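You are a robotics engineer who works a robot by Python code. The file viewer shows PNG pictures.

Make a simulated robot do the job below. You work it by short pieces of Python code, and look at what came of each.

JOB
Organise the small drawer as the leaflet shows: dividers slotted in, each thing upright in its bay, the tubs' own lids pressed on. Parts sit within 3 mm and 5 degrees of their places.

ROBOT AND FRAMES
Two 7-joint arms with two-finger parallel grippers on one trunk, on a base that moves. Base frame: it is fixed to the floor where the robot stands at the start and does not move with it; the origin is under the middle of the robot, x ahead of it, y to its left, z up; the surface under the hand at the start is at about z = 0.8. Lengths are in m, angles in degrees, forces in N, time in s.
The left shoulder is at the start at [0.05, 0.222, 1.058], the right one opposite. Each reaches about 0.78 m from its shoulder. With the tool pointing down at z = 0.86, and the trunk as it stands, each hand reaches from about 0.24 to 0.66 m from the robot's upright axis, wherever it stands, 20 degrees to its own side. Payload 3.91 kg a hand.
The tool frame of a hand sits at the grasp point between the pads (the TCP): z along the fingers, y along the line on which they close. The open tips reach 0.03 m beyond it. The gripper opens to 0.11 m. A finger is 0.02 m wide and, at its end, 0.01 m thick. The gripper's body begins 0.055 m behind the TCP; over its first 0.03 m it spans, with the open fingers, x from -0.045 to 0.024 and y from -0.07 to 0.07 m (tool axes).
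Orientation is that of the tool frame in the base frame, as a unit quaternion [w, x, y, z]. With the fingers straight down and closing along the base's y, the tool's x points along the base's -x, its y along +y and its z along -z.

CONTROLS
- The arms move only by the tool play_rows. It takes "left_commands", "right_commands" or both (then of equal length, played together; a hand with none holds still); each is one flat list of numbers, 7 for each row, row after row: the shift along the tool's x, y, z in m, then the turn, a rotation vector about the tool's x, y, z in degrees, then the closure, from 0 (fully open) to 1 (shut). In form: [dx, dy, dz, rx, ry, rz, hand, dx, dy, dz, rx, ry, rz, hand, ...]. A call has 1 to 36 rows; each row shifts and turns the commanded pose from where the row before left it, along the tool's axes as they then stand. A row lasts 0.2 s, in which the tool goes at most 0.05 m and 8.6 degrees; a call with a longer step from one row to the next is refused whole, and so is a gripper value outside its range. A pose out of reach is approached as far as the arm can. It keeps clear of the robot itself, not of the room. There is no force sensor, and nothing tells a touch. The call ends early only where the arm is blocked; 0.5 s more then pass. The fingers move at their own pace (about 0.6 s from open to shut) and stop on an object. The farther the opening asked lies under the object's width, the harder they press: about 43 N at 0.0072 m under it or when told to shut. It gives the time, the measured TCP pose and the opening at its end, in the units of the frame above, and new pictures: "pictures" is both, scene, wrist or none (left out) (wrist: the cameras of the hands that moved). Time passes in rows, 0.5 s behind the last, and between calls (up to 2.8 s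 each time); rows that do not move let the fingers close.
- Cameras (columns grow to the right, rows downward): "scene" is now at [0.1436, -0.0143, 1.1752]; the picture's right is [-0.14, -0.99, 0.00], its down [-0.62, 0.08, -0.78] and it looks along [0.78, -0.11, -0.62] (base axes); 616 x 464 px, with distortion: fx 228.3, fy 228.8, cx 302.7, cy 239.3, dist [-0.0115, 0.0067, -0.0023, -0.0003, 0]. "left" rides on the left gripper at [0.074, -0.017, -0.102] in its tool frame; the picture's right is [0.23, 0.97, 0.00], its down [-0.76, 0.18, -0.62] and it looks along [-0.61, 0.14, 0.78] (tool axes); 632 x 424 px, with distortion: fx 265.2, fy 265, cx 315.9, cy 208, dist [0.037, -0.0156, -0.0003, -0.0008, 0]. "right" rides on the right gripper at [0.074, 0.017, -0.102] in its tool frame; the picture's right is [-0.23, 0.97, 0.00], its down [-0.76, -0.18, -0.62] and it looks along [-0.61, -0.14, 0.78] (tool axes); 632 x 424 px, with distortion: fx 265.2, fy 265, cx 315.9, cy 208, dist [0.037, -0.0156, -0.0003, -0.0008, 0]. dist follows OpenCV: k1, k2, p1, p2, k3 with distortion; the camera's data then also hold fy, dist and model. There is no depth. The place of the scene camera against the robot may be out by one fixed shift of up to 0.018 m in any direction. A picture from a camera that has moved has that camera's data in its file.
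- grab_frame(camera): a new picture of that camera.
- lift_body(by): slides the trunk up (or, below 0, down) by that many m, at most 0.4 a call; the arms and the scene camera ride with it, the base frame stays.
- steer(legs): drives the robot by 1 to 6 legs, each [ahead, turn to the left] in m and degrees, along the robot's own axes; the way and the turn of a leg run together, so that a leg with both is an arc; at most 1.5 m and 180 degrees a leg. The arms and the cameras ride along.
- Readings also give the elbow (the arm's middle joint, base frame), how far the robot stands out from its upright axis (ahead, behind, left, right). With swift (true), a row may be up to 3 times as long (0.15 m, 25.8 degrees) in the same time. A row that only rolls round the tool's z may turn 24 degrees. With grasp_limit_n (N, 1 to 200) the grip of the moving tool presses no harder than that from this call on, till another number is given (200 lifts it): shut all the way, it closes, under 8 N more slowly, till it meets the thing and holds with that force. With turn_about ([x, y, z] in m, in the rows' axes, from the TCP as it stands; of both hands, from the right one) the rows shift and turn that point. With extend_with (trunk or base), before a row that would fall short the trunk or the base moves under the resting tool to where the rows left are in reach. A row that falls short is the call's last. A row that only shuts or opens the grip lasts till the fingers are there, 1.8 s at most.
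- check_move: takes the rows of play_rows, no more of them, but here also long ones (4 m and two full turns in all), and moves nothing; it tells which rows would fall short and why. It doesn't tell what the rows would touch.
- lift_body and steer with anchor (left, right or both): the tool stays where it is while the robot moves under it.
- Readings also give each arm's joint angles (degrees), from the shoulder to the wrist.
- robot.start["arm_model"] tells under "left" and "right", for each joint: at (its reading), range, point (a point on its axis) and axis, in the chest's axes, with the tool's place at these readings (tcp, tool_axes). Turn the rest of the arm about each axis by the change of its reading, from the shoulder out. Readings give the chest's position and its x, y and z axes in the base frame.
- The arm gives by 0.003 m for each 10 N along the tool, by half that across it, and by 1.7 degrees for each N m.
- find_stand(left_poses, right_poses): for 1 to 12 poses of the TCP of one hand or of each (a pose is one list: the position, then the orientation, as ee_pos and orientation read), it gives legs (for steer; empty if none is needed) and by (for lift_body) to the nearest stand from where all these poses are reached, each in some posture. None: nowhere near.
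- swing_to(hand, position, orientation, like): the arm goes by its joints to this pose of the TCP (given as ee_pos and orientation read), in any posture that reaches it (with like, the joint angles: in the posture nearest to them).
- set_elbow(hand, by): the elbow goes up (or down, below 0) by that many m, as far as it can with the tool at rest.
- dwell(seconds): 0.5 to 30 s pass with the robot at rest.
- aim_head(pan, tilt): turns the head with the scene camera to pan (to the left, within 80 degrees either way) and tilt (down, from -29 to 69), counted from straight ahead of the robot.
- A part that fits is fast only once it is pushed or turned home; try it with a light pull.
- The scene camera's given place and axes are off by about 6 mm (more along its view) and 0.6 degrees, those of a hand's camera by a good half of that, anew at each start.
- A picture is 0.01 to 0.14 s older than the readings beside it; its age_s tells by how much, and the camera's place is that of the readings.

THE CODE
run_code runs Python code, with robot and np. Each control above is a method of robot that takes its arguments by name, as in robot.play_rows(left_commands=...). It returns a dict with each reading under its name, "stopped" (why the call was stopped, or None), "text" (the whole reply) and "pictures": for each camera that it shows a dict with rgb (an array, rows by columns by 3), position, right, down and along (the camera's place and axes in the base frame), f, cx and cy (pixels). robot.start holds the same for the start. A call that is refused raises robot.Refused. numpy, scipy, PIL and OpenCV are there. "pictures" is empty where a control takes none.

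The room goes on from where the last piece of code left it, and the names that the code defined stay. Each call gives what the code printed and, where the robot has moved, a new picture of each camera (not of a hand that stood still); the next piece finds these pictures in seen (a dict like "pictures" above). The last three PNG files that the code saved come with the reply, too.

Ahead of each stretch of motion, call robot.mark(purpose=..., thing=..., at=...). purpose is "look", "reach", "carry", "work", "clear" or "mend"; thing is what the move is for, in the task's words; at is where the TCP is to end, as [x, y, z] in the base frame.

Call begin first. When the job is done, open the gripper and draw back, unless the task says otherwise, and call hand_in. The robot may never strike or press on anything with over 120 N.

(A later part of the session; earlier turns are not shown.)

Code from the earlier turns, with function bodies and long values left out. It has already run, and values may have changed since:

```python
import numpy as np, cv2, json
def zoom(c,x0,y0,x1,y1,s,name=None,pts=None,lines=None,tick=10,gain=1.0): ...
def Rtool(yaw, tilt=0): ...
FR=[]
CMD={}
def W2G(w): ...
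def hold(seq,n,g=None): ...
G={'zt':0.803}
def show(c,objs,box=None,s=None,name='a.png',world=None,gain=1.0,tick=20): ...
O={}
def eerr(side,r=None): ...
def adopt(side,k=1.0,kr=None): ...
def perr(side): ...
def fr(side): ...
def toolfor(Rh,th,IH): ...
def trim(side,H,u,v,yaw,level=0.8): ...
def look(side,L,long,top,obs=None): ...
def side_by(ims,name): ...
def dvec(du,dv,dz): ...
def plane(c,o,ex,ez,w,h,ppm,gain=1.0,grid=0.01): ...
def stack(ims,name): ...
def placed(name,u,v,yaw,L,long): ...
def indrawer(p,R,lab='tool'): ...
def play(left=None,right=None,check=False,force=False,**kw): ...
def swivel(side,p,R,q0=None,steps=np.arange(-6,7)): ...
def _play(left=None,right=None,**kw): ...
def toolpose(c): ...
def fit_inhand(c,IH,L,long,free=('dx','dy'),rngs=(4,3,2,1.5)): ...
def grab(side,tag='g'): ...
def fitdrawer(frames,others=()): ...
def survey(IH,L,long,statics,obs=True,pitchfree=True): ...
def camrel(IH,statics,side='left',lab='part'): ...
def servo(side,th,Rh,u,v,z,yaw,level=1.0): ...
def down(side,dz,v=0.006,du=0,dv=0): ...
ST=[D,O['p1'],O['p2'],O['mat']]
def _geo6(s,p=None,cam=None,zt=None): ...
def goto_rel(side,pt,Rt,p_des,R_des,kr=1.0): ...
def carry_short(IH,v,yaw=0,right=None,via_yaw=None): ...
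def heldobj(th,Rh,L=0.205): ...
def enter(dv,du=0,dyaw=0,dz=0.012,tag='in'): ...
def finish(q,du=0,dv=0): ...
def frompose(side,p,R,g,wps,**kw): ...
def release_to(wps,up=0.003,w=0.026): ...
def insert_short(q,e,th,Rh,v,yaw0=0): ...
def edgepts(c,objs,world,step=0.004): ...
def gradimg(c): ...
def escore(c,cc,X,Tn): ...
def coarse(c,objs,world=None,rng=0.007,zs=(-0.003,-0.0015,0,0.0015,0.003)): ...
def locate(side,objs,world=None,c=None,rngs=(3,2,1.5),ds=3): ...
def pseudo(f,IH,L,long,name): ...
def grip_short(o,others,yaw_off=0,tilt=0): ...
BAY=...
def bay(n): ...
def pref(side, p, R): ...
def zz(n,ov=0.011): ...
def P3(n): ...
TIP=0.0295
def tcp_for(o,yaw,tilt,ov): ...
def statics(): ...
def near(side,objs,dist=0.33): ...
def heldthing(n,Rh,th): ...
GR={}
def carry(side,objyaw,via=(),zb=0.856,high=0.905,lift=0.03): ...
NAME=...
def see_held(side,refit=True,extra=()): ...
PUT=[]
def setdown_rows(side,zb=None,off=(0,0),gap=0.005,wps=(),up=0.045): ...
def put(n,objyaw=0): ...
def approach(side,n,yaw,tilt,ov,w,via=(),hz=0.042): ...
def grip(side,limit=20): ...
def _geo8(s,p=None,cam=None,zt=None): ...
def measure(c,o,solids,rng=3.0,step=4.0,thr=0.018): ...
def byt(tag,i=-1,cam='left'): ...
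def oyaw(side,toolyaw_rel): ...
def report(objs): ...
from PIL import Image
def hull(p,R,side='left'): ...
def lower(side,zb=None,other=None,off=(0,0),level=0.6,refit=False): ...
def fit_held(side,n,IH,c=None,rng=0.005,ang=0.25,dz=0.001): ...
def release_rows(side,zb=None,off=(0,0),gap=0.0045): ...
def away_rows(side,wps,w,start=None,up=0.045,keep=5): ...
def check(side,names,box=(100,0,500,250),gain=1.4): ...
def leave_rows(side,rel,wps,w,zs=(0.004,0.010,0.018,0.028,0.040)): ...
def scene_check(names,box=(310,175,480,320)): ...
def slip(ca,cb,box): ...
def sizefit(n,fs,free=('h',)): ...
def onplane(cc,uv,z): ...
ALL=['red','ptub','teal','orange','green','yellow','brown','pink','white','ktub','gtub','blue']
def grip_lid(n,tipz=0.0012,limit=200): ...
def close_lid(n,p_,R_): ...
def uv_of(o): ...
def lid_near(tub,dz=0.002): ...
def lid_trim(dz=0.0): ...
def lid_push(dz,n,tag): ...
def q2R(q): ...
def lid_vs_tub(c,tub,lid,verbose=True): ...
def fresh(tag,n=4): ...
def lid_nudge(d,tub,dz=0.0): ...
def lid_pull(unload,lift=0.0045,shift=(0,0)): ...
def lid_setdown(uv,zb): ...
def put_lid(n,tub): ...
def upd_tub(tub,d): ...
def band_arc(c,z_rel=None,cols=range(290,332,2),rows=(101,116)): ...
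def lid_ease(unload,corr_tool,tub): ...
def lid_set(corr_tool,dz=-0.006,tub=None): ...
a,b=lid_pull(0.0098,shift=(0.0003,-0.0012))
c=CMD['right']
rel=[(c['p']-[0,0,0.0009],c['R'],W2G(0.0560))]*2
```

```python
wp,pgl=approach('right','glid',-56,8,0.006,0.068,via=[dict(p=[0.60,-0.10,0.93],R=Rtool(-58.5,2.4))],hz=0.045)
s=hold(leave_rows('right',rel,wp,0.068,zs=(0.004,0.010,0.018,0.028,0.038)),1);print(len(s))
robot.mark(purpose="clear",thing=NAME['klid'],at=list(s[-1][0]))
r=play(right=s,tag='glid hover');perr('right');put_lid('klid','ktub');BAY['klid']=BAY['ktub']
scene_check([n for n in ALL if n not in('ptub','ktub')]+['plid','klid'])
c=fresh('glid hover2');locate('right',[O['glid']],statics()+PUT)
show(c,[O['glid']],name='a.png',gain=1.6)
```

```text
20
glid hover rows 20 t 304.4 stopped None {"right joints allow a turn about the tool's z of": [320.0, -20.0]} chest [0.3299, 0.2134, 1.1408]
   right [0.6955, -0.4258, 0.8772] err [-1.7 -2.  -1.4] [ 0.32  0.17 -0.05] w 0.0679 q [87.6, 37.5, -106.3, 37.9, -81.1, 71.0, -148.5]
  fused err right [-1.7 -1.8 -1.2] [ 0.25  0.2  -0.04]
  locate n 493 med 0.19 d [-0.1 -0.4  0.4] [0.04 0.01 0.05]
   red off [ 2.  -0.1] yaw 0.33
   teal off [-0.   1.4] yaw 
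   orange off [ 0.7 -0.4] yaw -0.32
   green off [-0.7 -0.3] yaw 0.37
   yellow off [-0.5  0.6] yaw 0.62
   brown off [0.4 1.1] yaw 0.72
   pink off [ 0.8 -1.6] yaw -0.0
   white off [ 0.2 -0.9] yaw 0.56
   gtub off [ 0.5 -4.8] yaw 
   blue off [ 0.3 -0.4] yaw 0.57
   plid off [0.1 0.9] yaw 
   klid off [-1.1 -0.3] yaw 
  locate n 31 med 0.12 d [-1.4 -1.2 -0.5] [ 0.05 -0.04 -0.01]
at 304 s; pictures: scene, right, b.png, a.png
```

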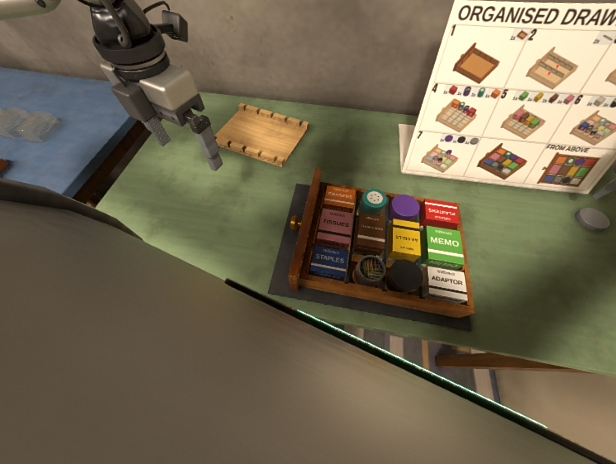

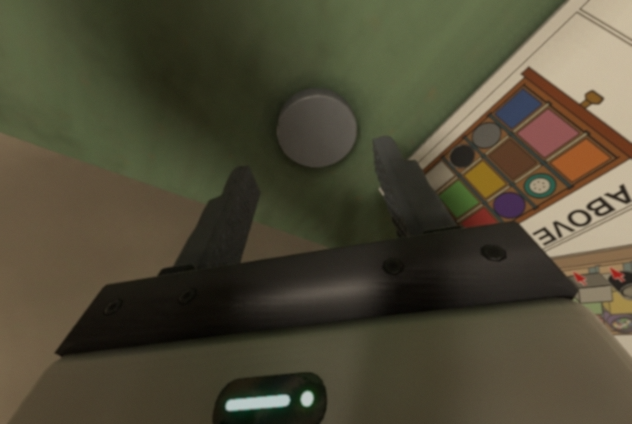

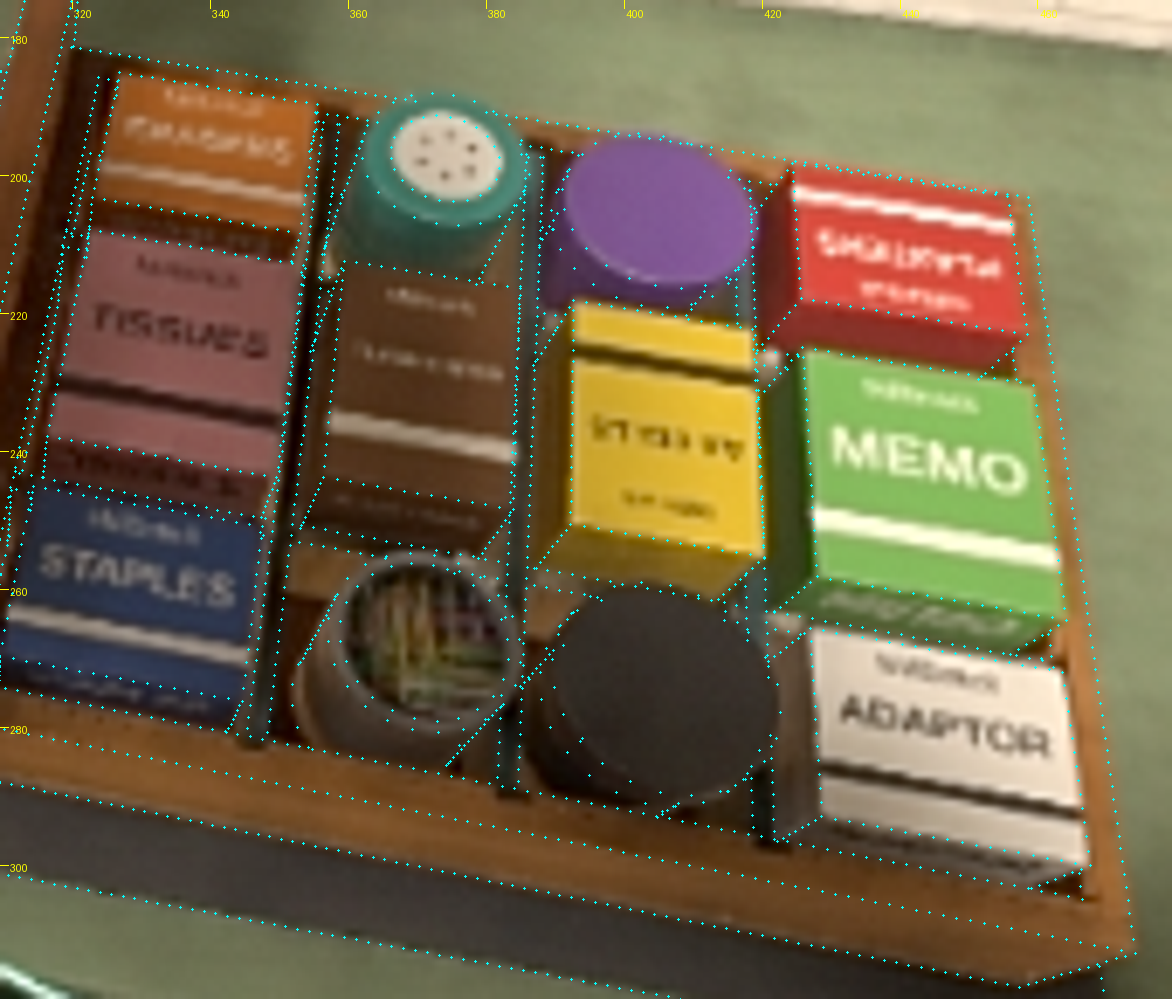

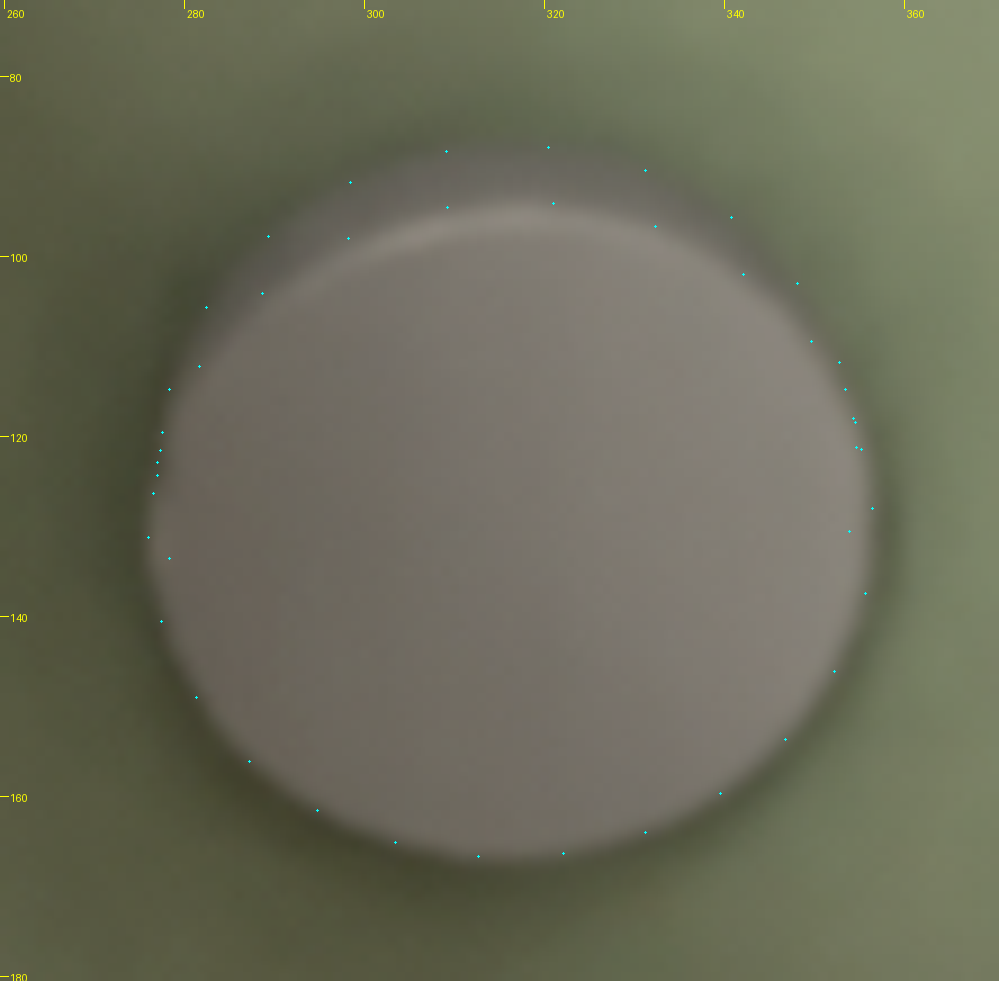

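```python
p_,R_=grip_lid('glid',tipz=0.001)
c=fresh('glid down2');locate('right',[O['glid']],statics()+PUT)
pt,Rt=toolpose(fr('right'));print('to go',((p_-pt)*1000).round(1),'lowest tip over table by camera',(min((pt+Rt@[x,0,TIP])[2] for x in(-0.009,0.009))-G['zt'])*1000)
show(fr('right'),[O['glid']],box=(230,90,410,240),name='a.png',gain=1.6)
```

```text
glid down rows 4 t 305.6 stopped None {"right joints allow a turn about the tool's z of": [320.0, -20.0]} chest [0.3299, 0.2134, 1.1408]
   right [0.7005, -0.4241, 0.8358] err [-0.3 -1.3  1.3] [-0.04 -0.12 -0.14] w 0.0679 q [82.0, 34.1, -105.4, 31.9, -80.5, 66.5, -150.6]
  fused err right [ 0.  -1.4  1.1] [-0.04 -0.16 -0.12]
  locate n 32 med 0.26 d [-2.9 -1.1 -0.6] [ 0.05 -0.08 -0.01]
to go [-0.6  0.3 -1.9] lowest tip over table by camera 2.9123595616972198
at 306 s; pictures: scene, right, a.png
```

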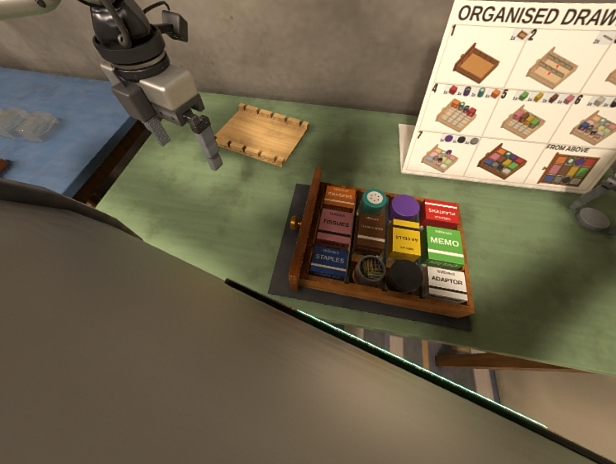

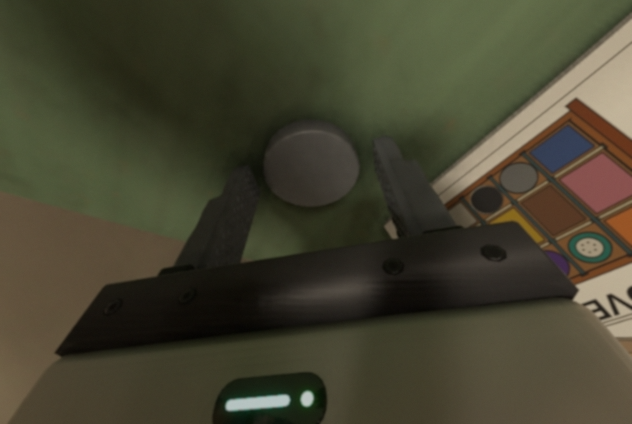

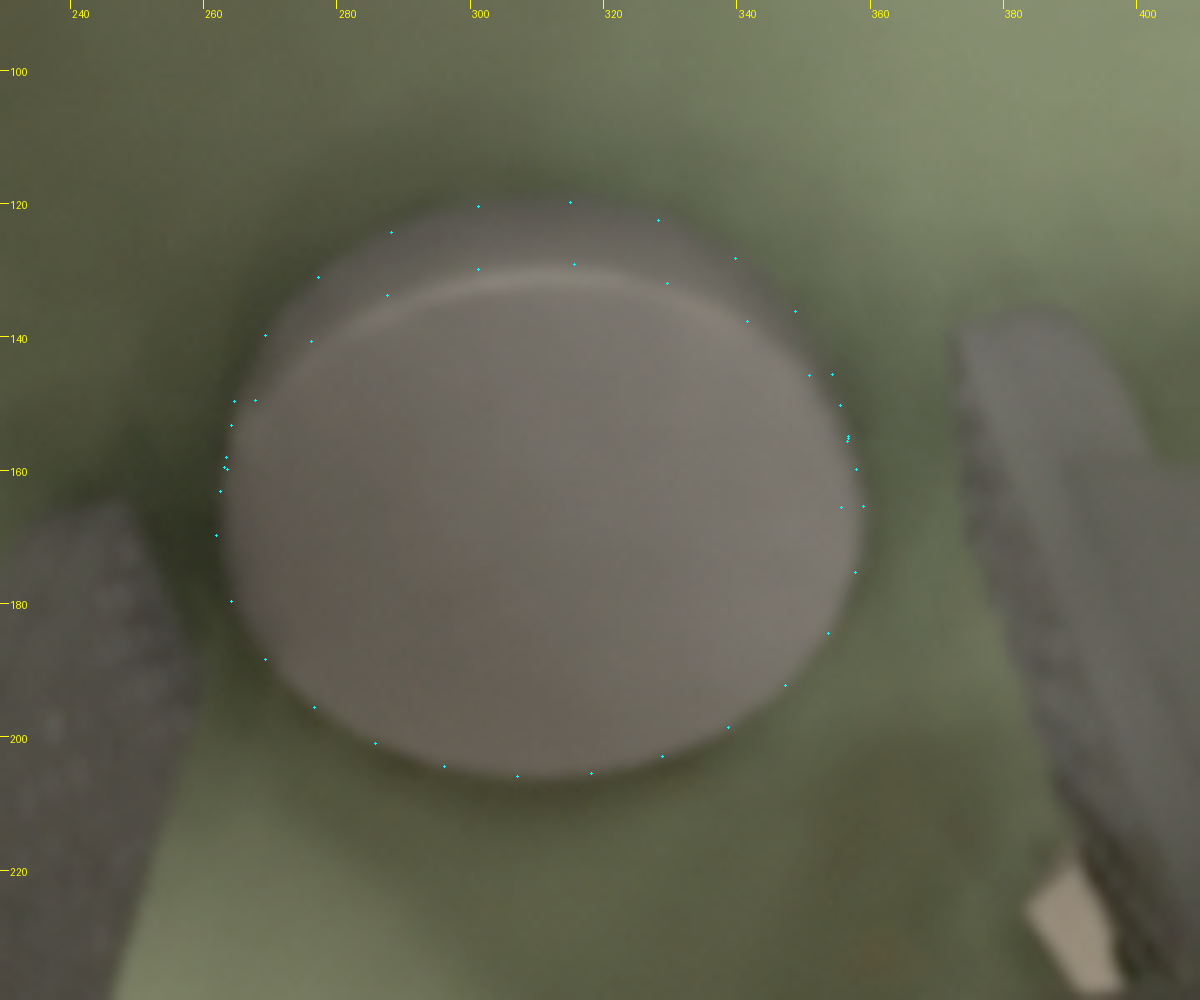

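```python
H=close_lid('glid',p_-[0,0,0.0003],R_)
show(fr('right'),[H],box=(230,90,410,240),name='a.png',gain=1.6)
```

```text
glid grip rows 3 t 306.9 stopped None {"right joints allow a turn about the tool's z of": [320.0, -20.0]} chest [0.3297, 0.2136, 1.1409]
   right [0.7001, -0.4244, 0.8316] err [-0.1 -1.9 -0.7] [ 0.16  0.03 -0.17] w 0.0523 q [81.5, 33.3, -105.1, 30.1, -80.1, 67.0, -151.7]
  fused err right [ 0.2 -1.7  0.1] [ 0.09 -0.   -0.19]
  held glid base in tool [ 0.1  0.5 31.6] moved [-0.2  0.4 -0.7] turned [ 0.   -0.01 -0.  ] n 25 med 0.25
width 0.0523 tip over lid base 2.0708422320467603
at 307 s; pictures: scene, right, a.png
```

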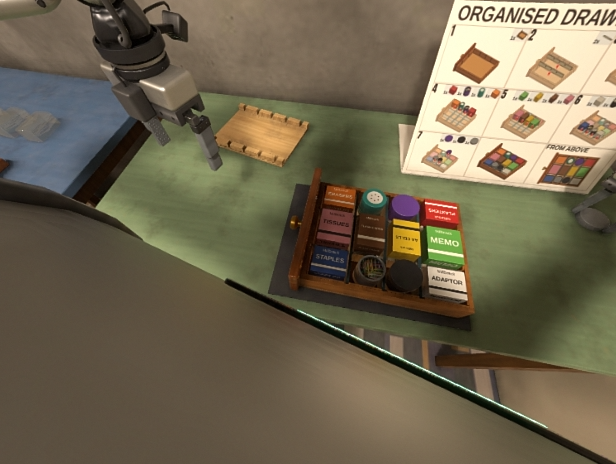

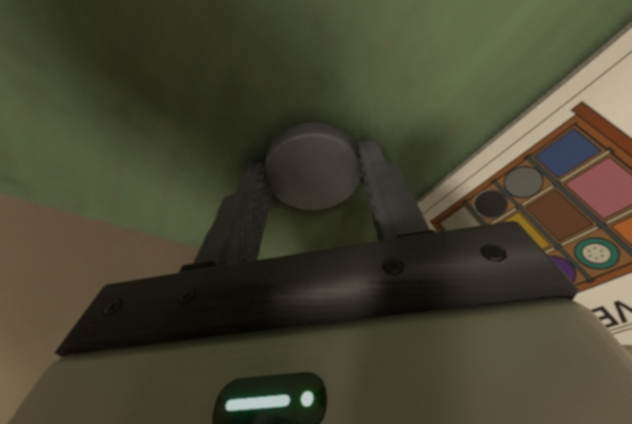

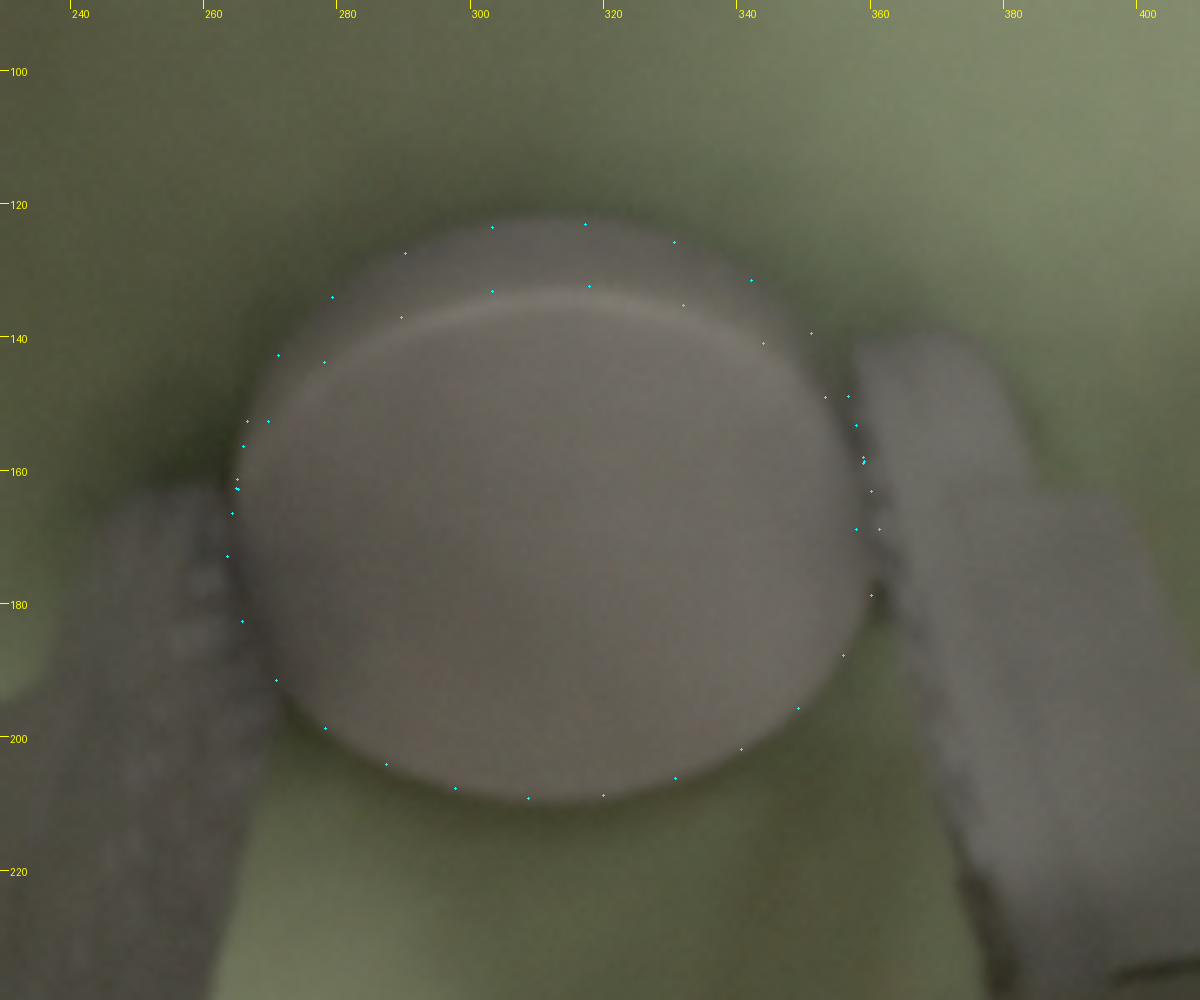

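```python
fs=[byt(t,cam='right') for t in('klid over2','klid near2','klid back2')]
for c in fs:c['world']=ST+[o for o in PUT if o.name!='klid']
sizefit('gtub',fs,('h',))
adopt('right',0.9,0.6)
GR['right']['uv']=uv_of(O['gtub']);print(GR['right']['uv'])
s=carry('right',oyaw('right',-47),via=[dict(p=[0.655,-0.27,0.925])],high=0.895,lift=0.03,zb=0.874)
robot.mark(purpose="carry",thing=NAME['glid'],at=list(s[-1][0]-[0,0,0.022]))
r=play(right=s,tag='glid over');perr('right');c=fresh('glid over2')
H=see_held('right',refit=True);d=lid_vs_tub(c,'gtub','glid')
show(fr('right'),ST+PUT+[H],box=(200,40,440,240),name='a.png',gain=2.0)
```

```text
gtub x=573.5(0.1) y=81.6(0.1) h=47.2(0.3) n 281 med 0.31
   gtub off [ 0.5 -4.9] yaw 
(np.float64(-0.07067179379091919), np.float64(0.02498288662152134))
glid over rows 22 t 311.5 stopped None {"right joints allow a turn about the tool's z of": [200.0, -140.0]} chest [0.3298, 0.2134, 1.1404]
   right [0.5704, 0.086, 0.9049] err [-0.5  0.9 -0.4] [ 0.15 -0.07  0.  ] w 0.0513 q [99.7, 10.6, -107.2, 125.8, -95.4, 78.7, -30.5]
  fused err right [-0.7  0.7 -0.7] [ 0.17 -0.02 -0.07]
  held glid base in tool [ 0.3  0.6 30.9] moved [ 0.1  0.2 -0.7] turned [ 0.   -0.03 -0.  ] n 21 med 0.24
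  locate n 465 med 0.38 d [ 0.7 -1.  -0.7] [-0.22 -0.25 -0.06]
   glid base in drawer: u,v,z [-72.2  26.3 873.8] yaw,pitch,roll [ 8.8   0.15 -0.12]
   off bay centre (mm) [-1.5  1.3]
   lowest tip over base 0.1
glid over2 lid-tub in tool [ 1.73 -0.62] tub moved [0.31 0.45] lid moved [ 0.07  0.06 -0.16] [('gtub', 35, np.float64(0.43)), ('hglid', 20, np.float64(0.2))]
at 312 s; pictures: scene, right, a.png
```

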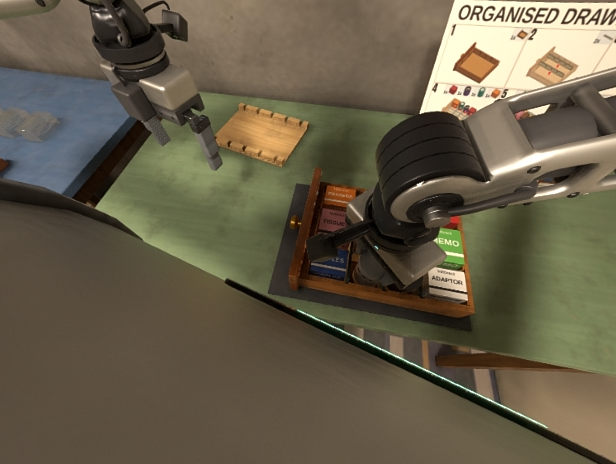

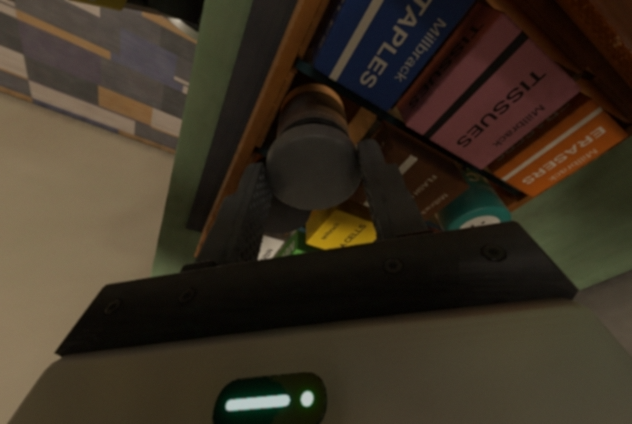

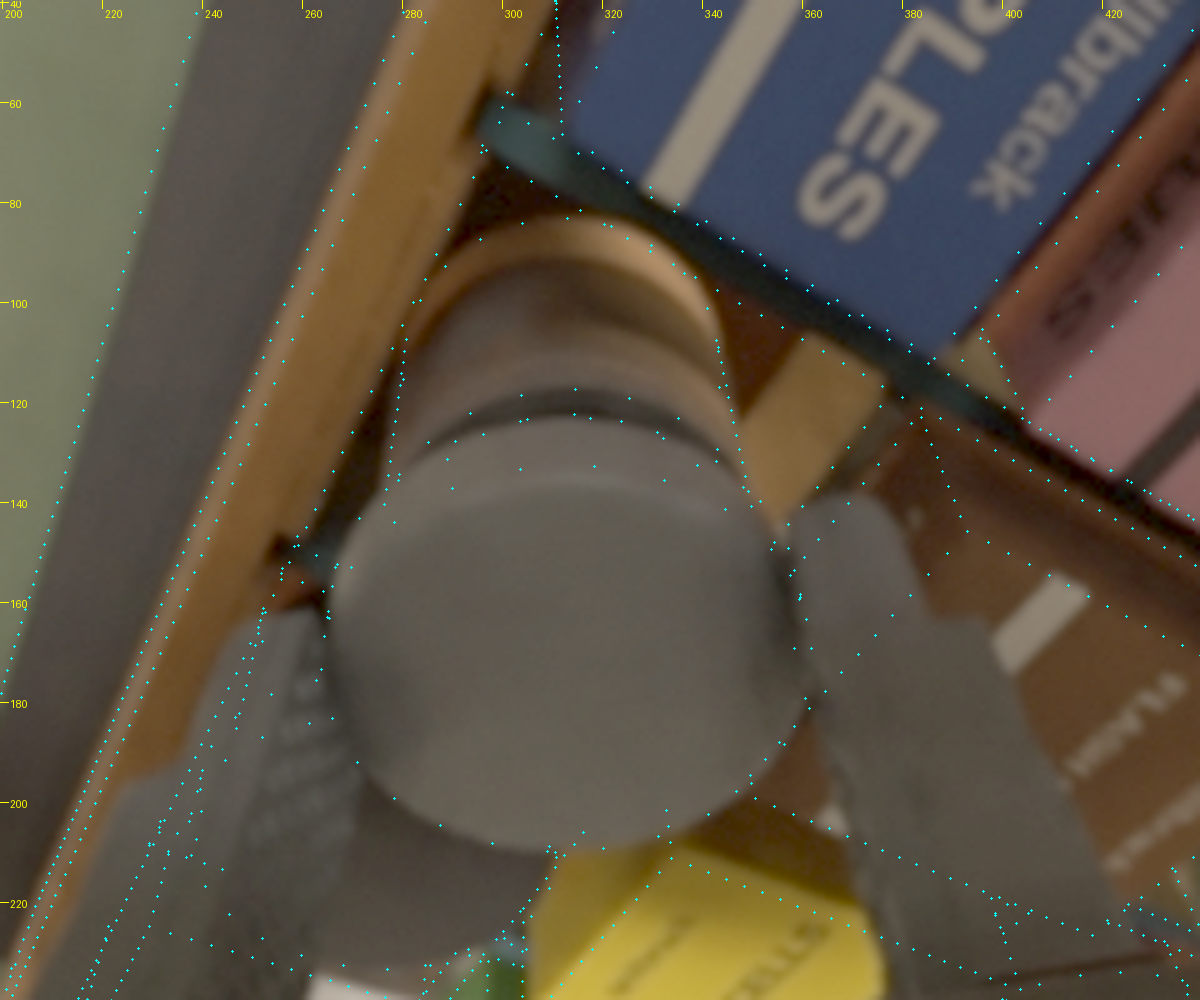

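```python
upd_tub('gtub',d);print(GR['right']['uv'])
H=lid_near('gtub',dz=0.0026);c=fresh('glid near2');H=see_held('right',refit=False);d=lid_vs_tub(c,'gtub','glid')
show(c,[H,O['gtub']],world=ST+PUT+[H],box=(250,75,390,225),name='a.png',gain=2.2)
```

```text
(np.float64(-0.07053646480045896), np.float64(0.025407882385171564))
glid near rows 3 t 312.5 stopped None {"right joints allow a turn about the tool's z of": [210.0, -140.0]} chest [0.3298, 0.2134, 1.1404]
   right [0.5726, 0.0865, 0.8927] err [0.3 2.7 0.6] [ 0.03  0.19 -0.01] w 0.0513 q [98.2, 10.1, -108.8, 124.8, -97.4, 77.9, -30.4]
  fused err right [0.5 2.2 1. ] [-0.01  0.17 -0.02]
  locate n 406 med 0.32 d [-0.2 -2.   0. ] [ 0.08 -0.14 -0.21]
   glid base in drawer: u,v,z [-70.1  27.1 861.4] yaw,pitch,roll [ 9.1   0.28 -0.02]
   off bay centre (mm) [0.4 1.7]
   lowest tip over base 0.1
  locate n 416 med 0.32 d [-0.1 -2.1  0.1] [ 0.04 -0.16 -0.19]
   glid base in drawer: u,v,z [-70.   27.2 861.3] yaw,pitch,roll [ 9.08  0.26 -0.05]
   off bay centre (mm) [0.5 1.7]
   lowest tip over base 0.1
glid near2 lid-tub in tool [0.16 1.12] tub moved [0.44 0.47] lid moved [-0.34  0.03 -0.04] [('gtub', 14, np.float64(0.27)), ('hglid', 14, np.float64(0.14))]
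at 313 s; pictures: scene, right, a.png
```

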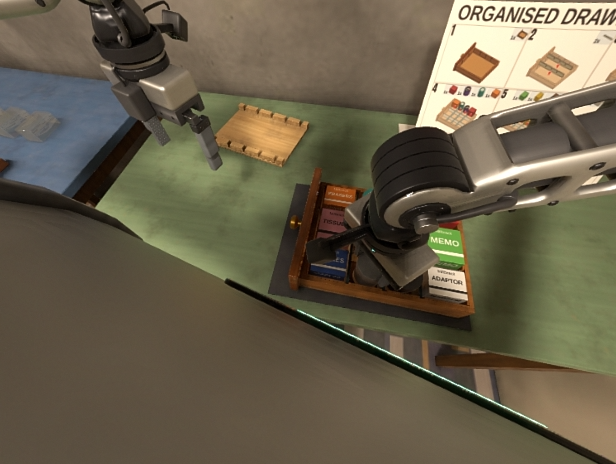

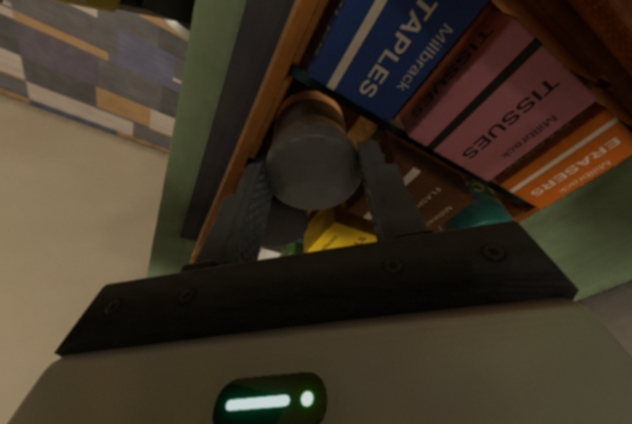

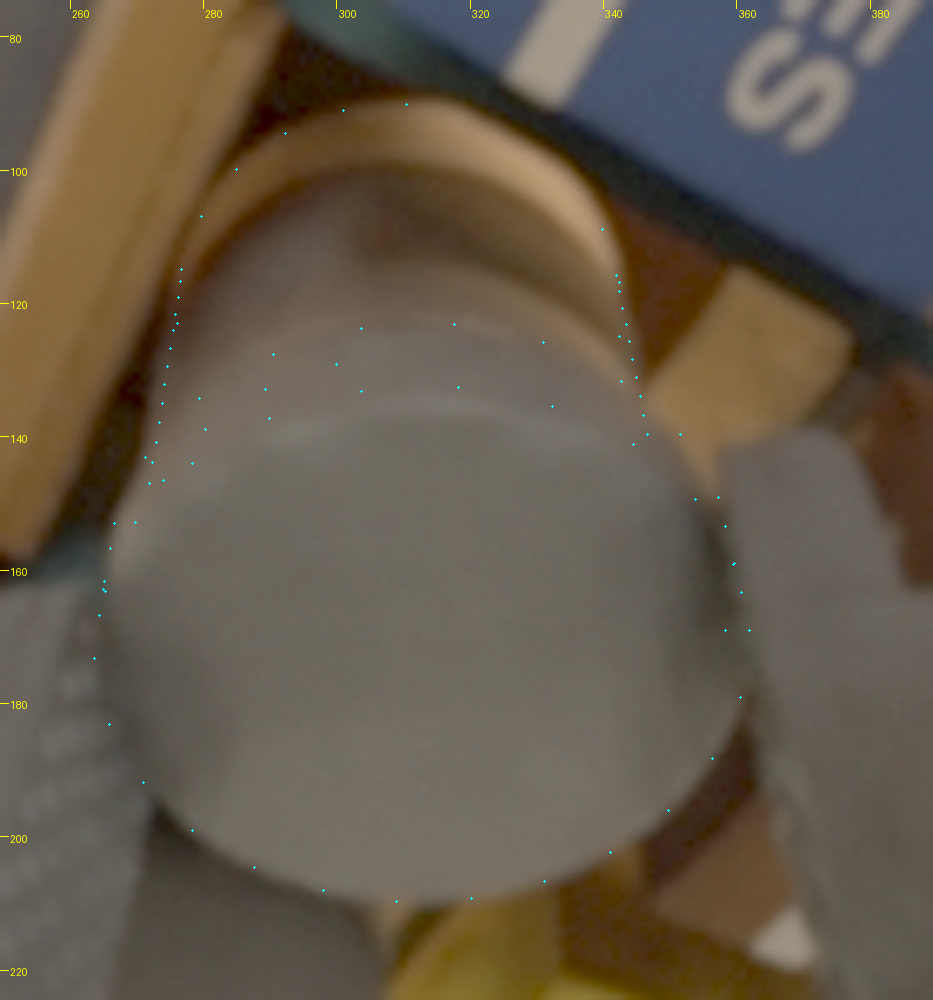

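```python
pt,Rt=toolpose(fr('right'));dd=Rt@np.array([0.0002,0.00125,0])
H,d=lid_nudge(dd,'gtub',dz=-0.0015)
show(fr('right'),[H,O['gtub']],world=ST+PUT+[H],box=(250,75,390,225),name='a.png',gain=2.2)
```

```text
glid nudge rows 1 t 312.9 stopped None {"right joints allow a turn about the tool's z of": [210.0, -140.0]} chest [0.3298, 0.2136, 1.1405]
   right [0.5722, 0.0865, 0.8926] err [0.9 3.5 2. ] [ 0.08  0.03 -0.16] w 0.0513 q [98.2, 10.2, -108.9, 125.0, -97.6, 77.8, -30.3]
  fused err right [0.4 3.1 1.3] [ 0.03 -0.01 -0.13]
  locate n 402 med 0.33 d [ 0.9 -0.5 -0.9] [-0.   -0.14 -0.23]
   glid base in drawer: u,v,z [-70.4  27.1 861. ] yaw,pitch,roll [ 9.04  0.07 -0.05]
   off bay centre (mm) [0.2 1.7]
   lowest tip over base 0.1
glid nudge2 lid-tub in tool [0.41 0.78] tub moved [0.36 0.48] lid moved [-0.32  0.01 -0.03] [('gtub', 12, np.float64(0.18)), ('hglid', 14, np.float64(0.11))]
at 313 s; pictures: scene, a.png
```

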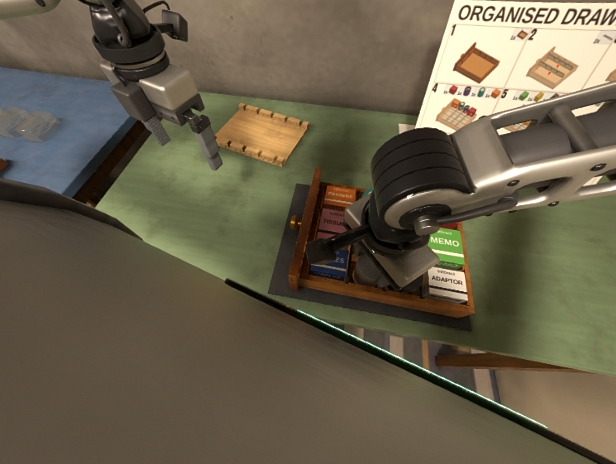

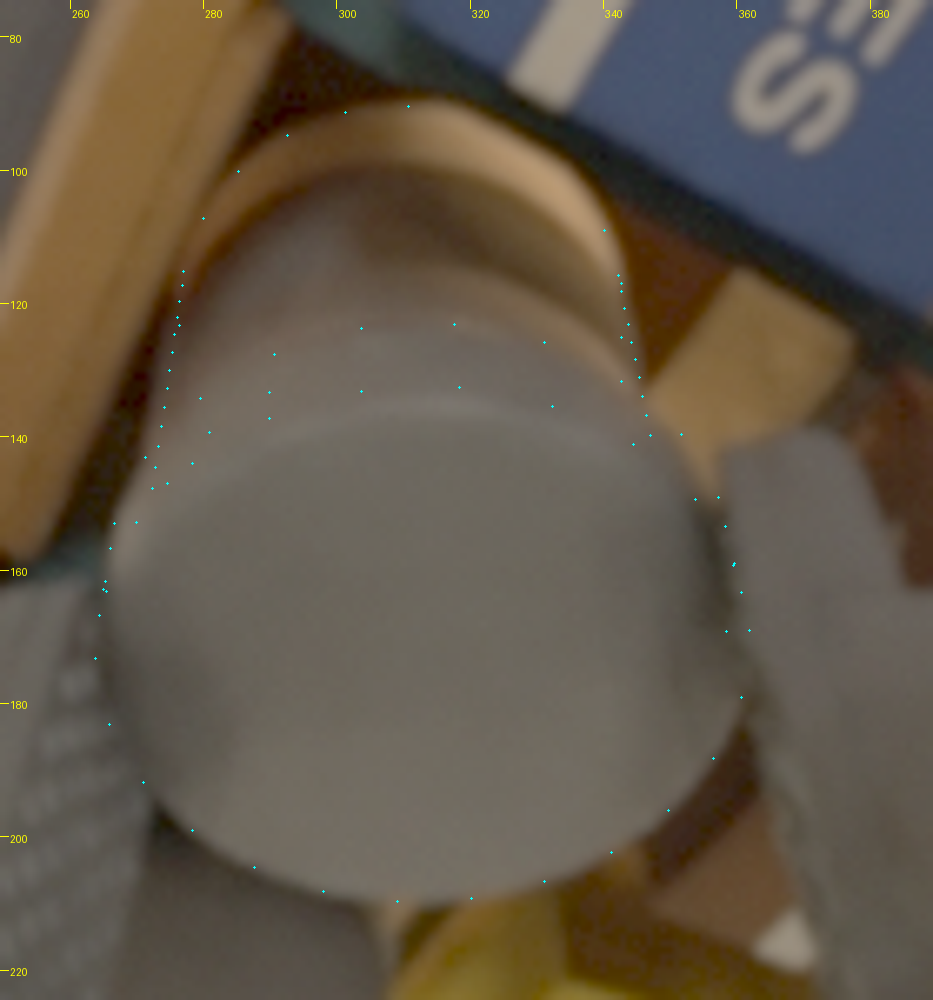

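```python
pt,Rt=toolpose(fr('right'));dd=Rt@np.array([0.0003,0.0009,0])
H,d=lid_nudge(dd,'gtub',dz=-0.0008)
```

```text
glid nudge rows 1 t 313.3 stopped None {"right joints allow a turn about the tool's z of": [210.0, -140.0]} chest [0.3298, 0.2137, 1.1404]
   right [0.5705, 0.0862, 0.8926] err [-0.2  3.9  2.8] [ 0.01 -0.07 -0.05] w 0.0513 q [98.2, 10.3, -108.9, 125.1, -97.7, 77.8, -30.3]
  fused err right [0.2 3.5 2.2] [ 0.04 -0.07 -0.08]
  locate n 398 med 0.27 d [ 0.8 -0.7 -0.4] [-0.06 -0.23 -0.03]
   glid base in drawer: u,v,z [-70.7  26.5 860.6] yaw,pitch,roll [ 8.84 -0.04  0.02]
   off bay centre (mm) [-0.2  1.1]
   lowest tip over base 0.2
glid nudge2 lid-tub in tool [0.36 0.38] tub moved [0.28 0.23] lid moved [-0.32 -0.04 -0.03] [('gtub', 13, np.float64(0.11)), ('hglid', 14, np.float64(0.18))]
at 313 s; pictures: scene
```

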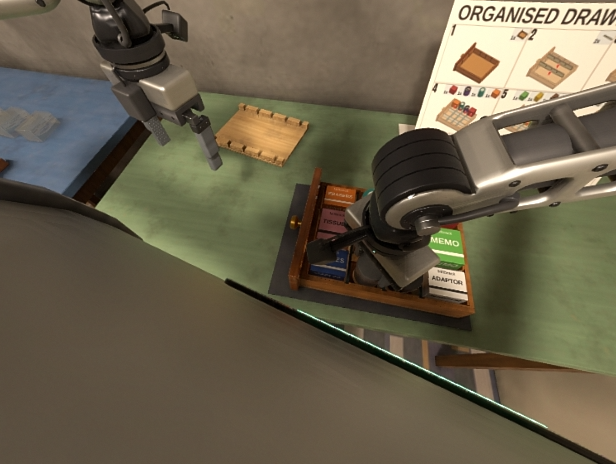

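```python
import inspect
c=fresh('glid chk',6);H=see_held('right',refit=False);d=lid_vs_tub(c,'gtub','glid');print(band_arc(c));perr('right')
zoom(c,200,60,440,240,5,gain=2.0).save('a.png')
print(CMD['right']['p'],GR['right']['q'],GR['right']['e'])
```

```text
locate n 388 med 0.28 d [ 0.7 -0.3 -1. ] [ 0.07 -0.08 -0.28]
   glid base in drawer: u,v,z [-70.7  27.  861.1] yaw,pitch,roll [9.12 0.07 0.11]
   off bay centre (mm) [-0.2  1.6]
   lowest tip over base 0.2
glid chk lid-tub in tool [0.47 0.41] tub moved [0.46 0.5 ] lid moved [-0.31 -0.03 -0.03] [('gtub', 12, np.float64(0.15)), ('hglid', 14, np.float64(0.16))]
(np.float64(315.01), np.float64(105.28), np.float64(0.0165), 7)
  fused err right [0.1 3.5 2.2] [ 0.04 -0.07 -0.08]
[0.57069251 0.08229514 0.88983695] [-0.07070515  0.0269588   0.86110579] [9.12205229 0.0715356  0.10575423]
at 313 s; pictures: a.png
```

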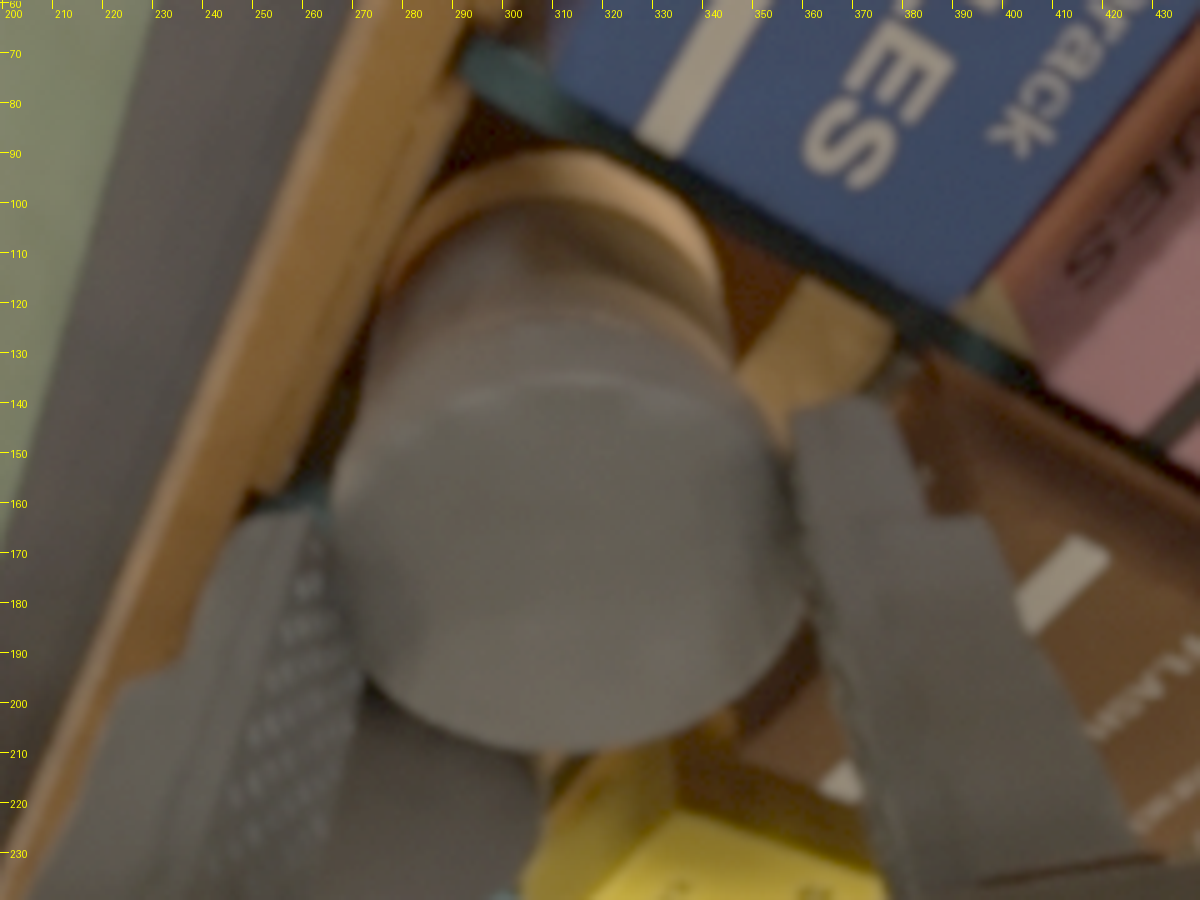

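```python
cs=grab('scene','glid chk s')
Image.fromarray(fr('right')['rgb']).resize((1264,848),Image.LANCZOS).save('a.png')
Image.fromarray(cs['rgb']).resize((1232,928),Image.LANCZOS).save('b.png')
print([ (f['tag']) for f in FR[-40:]])
```

```text
['klid near2', 'klid set', 'klid set', 'klid set2', 'klid eased', 'klid eased', 'klid eased2', 'klid set', 'klid set', 'klid set2', 'klid press', 'klid press', 'klid press2', 'klid pull', 'klid pull', 'klid pull2', 'klid back', 'klid back', 'klid back2', 'glid hover', 'glid hover', 'glid hover2', 'glid down', 'glid down', 'glid down2', 'glid grip', 'glid grip', 'glid over', 'glid over', 'glid over2', 'glid near', 'glid near', 'glid near2', 'glid nudge', 'glid nudge', 'glid nudge2', 'glid nudge', 'glid nudge', 'glid nudge2', 'glid chk']
at 313 s; pictures: a.png, b.png
```

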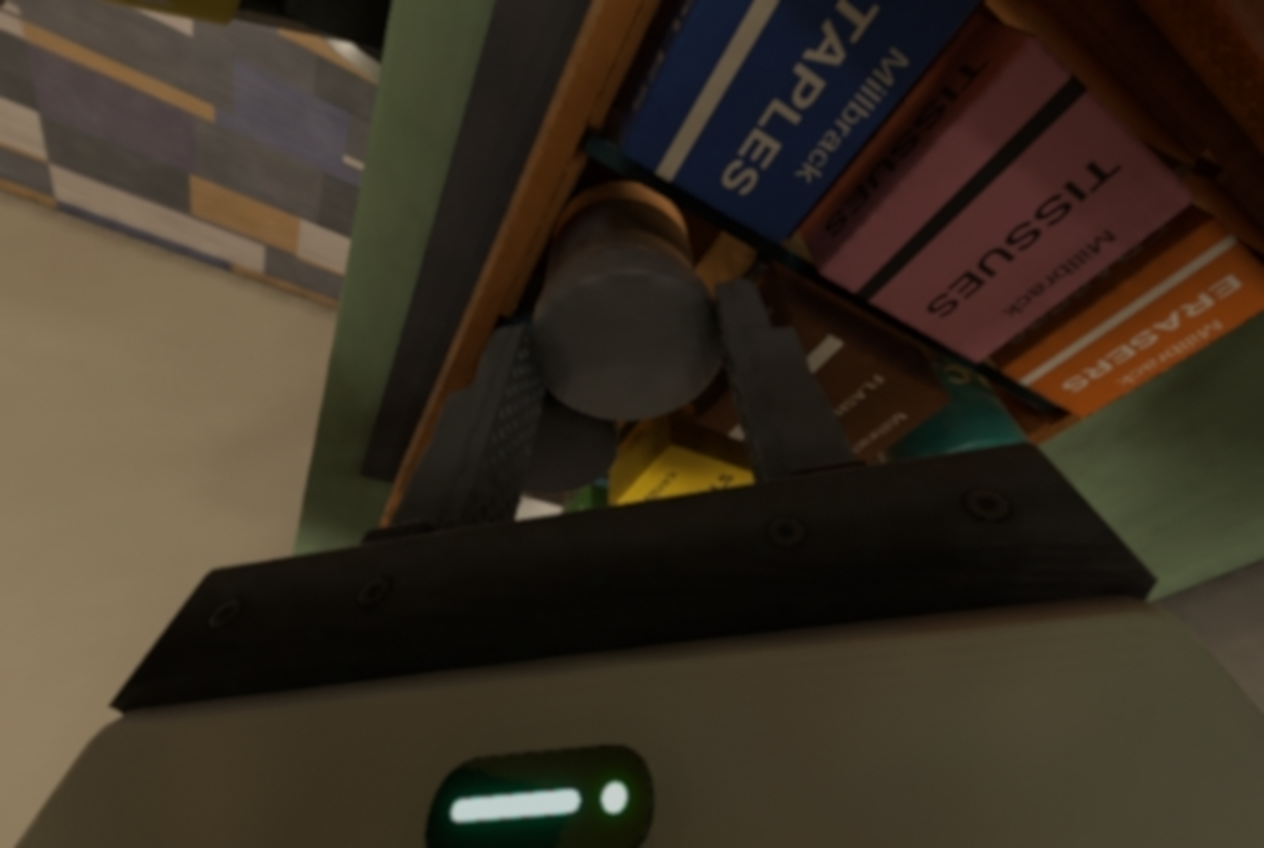

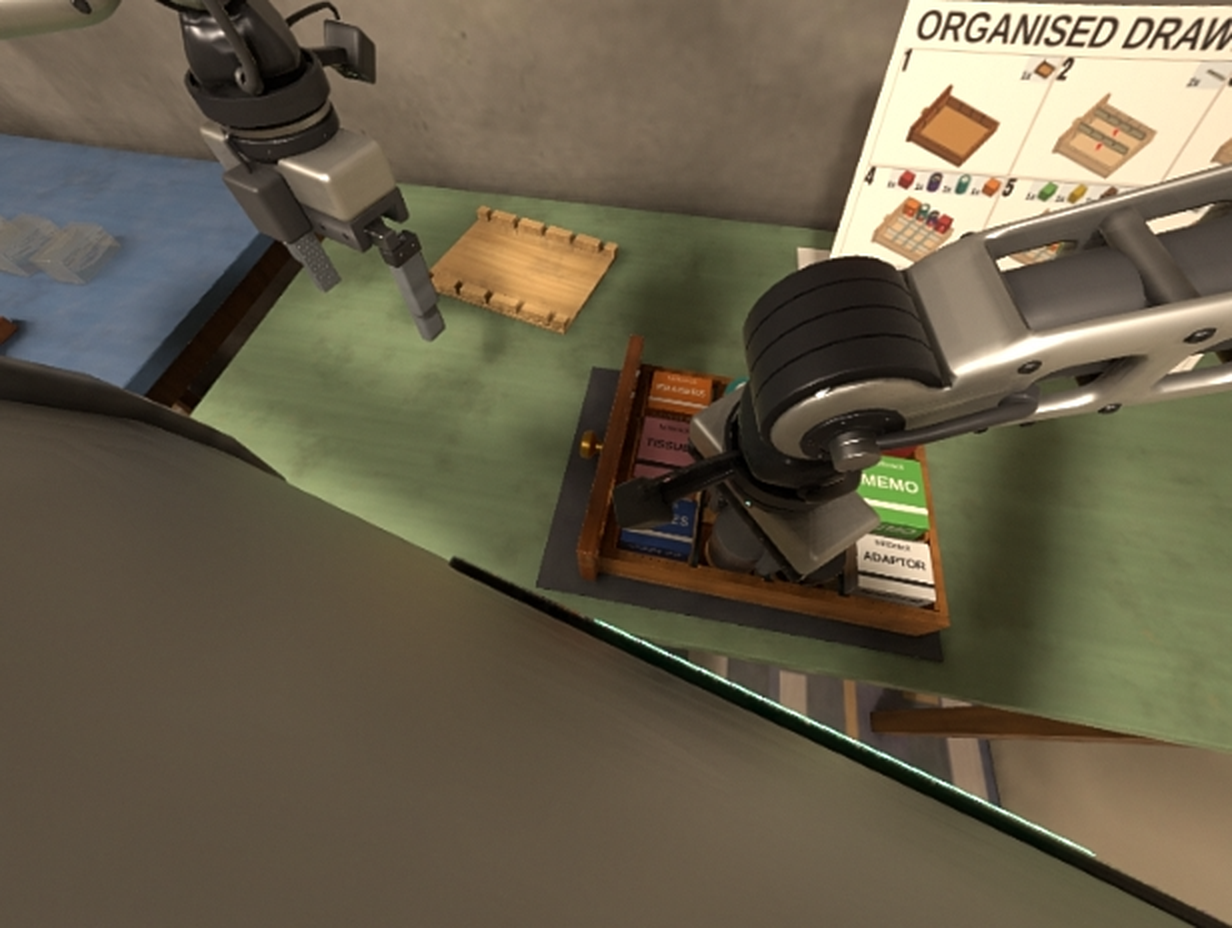

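```python
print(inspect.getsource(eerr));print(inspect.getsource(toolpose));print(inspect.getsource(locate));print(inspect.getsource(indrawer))
print(TIP, GR['right']['IH'])
for f in FR[-14:]:
    pt,Rt=toolpose(f);print(f['tag'],f.get('cam'),(pt*1000).round(1),[k for k in f.keys()] if f is FR[-1] else '')
print(O['klid'].p,O['gtub'].p,O['glid'].p)
```

```text
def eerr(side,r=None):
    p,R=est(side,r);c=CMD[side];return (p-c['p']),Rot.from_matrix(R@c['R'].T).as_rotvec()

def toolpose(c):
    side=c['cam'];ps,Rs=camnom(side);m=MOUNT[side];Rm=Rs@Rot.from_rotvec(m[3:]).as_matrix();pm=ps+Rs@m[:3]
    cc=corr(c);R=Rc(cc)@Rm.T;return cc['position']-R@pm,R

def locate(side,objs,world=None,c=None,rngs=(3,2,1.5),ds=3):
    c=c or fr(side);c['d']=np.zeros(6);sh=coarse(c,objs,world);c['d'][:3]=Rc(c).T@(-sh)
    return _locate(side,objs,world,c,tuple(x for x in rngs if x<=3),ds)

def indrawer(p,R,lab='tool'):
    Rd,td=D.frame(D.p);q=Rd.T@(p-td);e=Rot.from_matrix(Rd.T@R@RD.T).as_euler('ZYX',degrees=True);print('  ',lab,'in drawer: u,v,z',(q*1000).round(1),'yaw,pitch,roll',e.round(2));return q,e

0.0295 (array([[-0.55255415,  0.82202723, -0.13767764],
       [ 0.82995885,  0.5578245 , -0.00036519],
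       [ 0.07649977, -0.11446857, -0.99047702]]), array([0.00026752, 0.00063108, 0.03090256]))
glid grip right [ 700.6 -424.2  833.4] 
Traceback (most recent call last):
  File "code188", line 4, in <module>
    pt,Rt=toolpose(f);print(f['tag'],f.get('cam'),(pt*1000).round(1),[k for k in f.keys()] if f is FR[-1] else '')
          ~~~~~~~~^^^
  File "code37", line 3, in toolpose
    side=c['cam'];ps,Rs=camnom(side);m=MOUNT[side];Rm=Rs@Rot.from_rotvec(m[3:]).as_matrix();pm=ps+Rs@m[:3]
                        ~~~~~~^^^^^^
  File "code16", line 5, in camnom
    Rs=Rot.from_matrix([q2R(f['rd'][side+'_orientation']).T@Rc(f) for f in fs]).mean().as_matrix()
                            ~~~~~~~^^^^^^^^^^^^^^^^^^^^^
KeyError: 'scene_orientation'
at 313 s; pictures: none, as the robot has not moved
```

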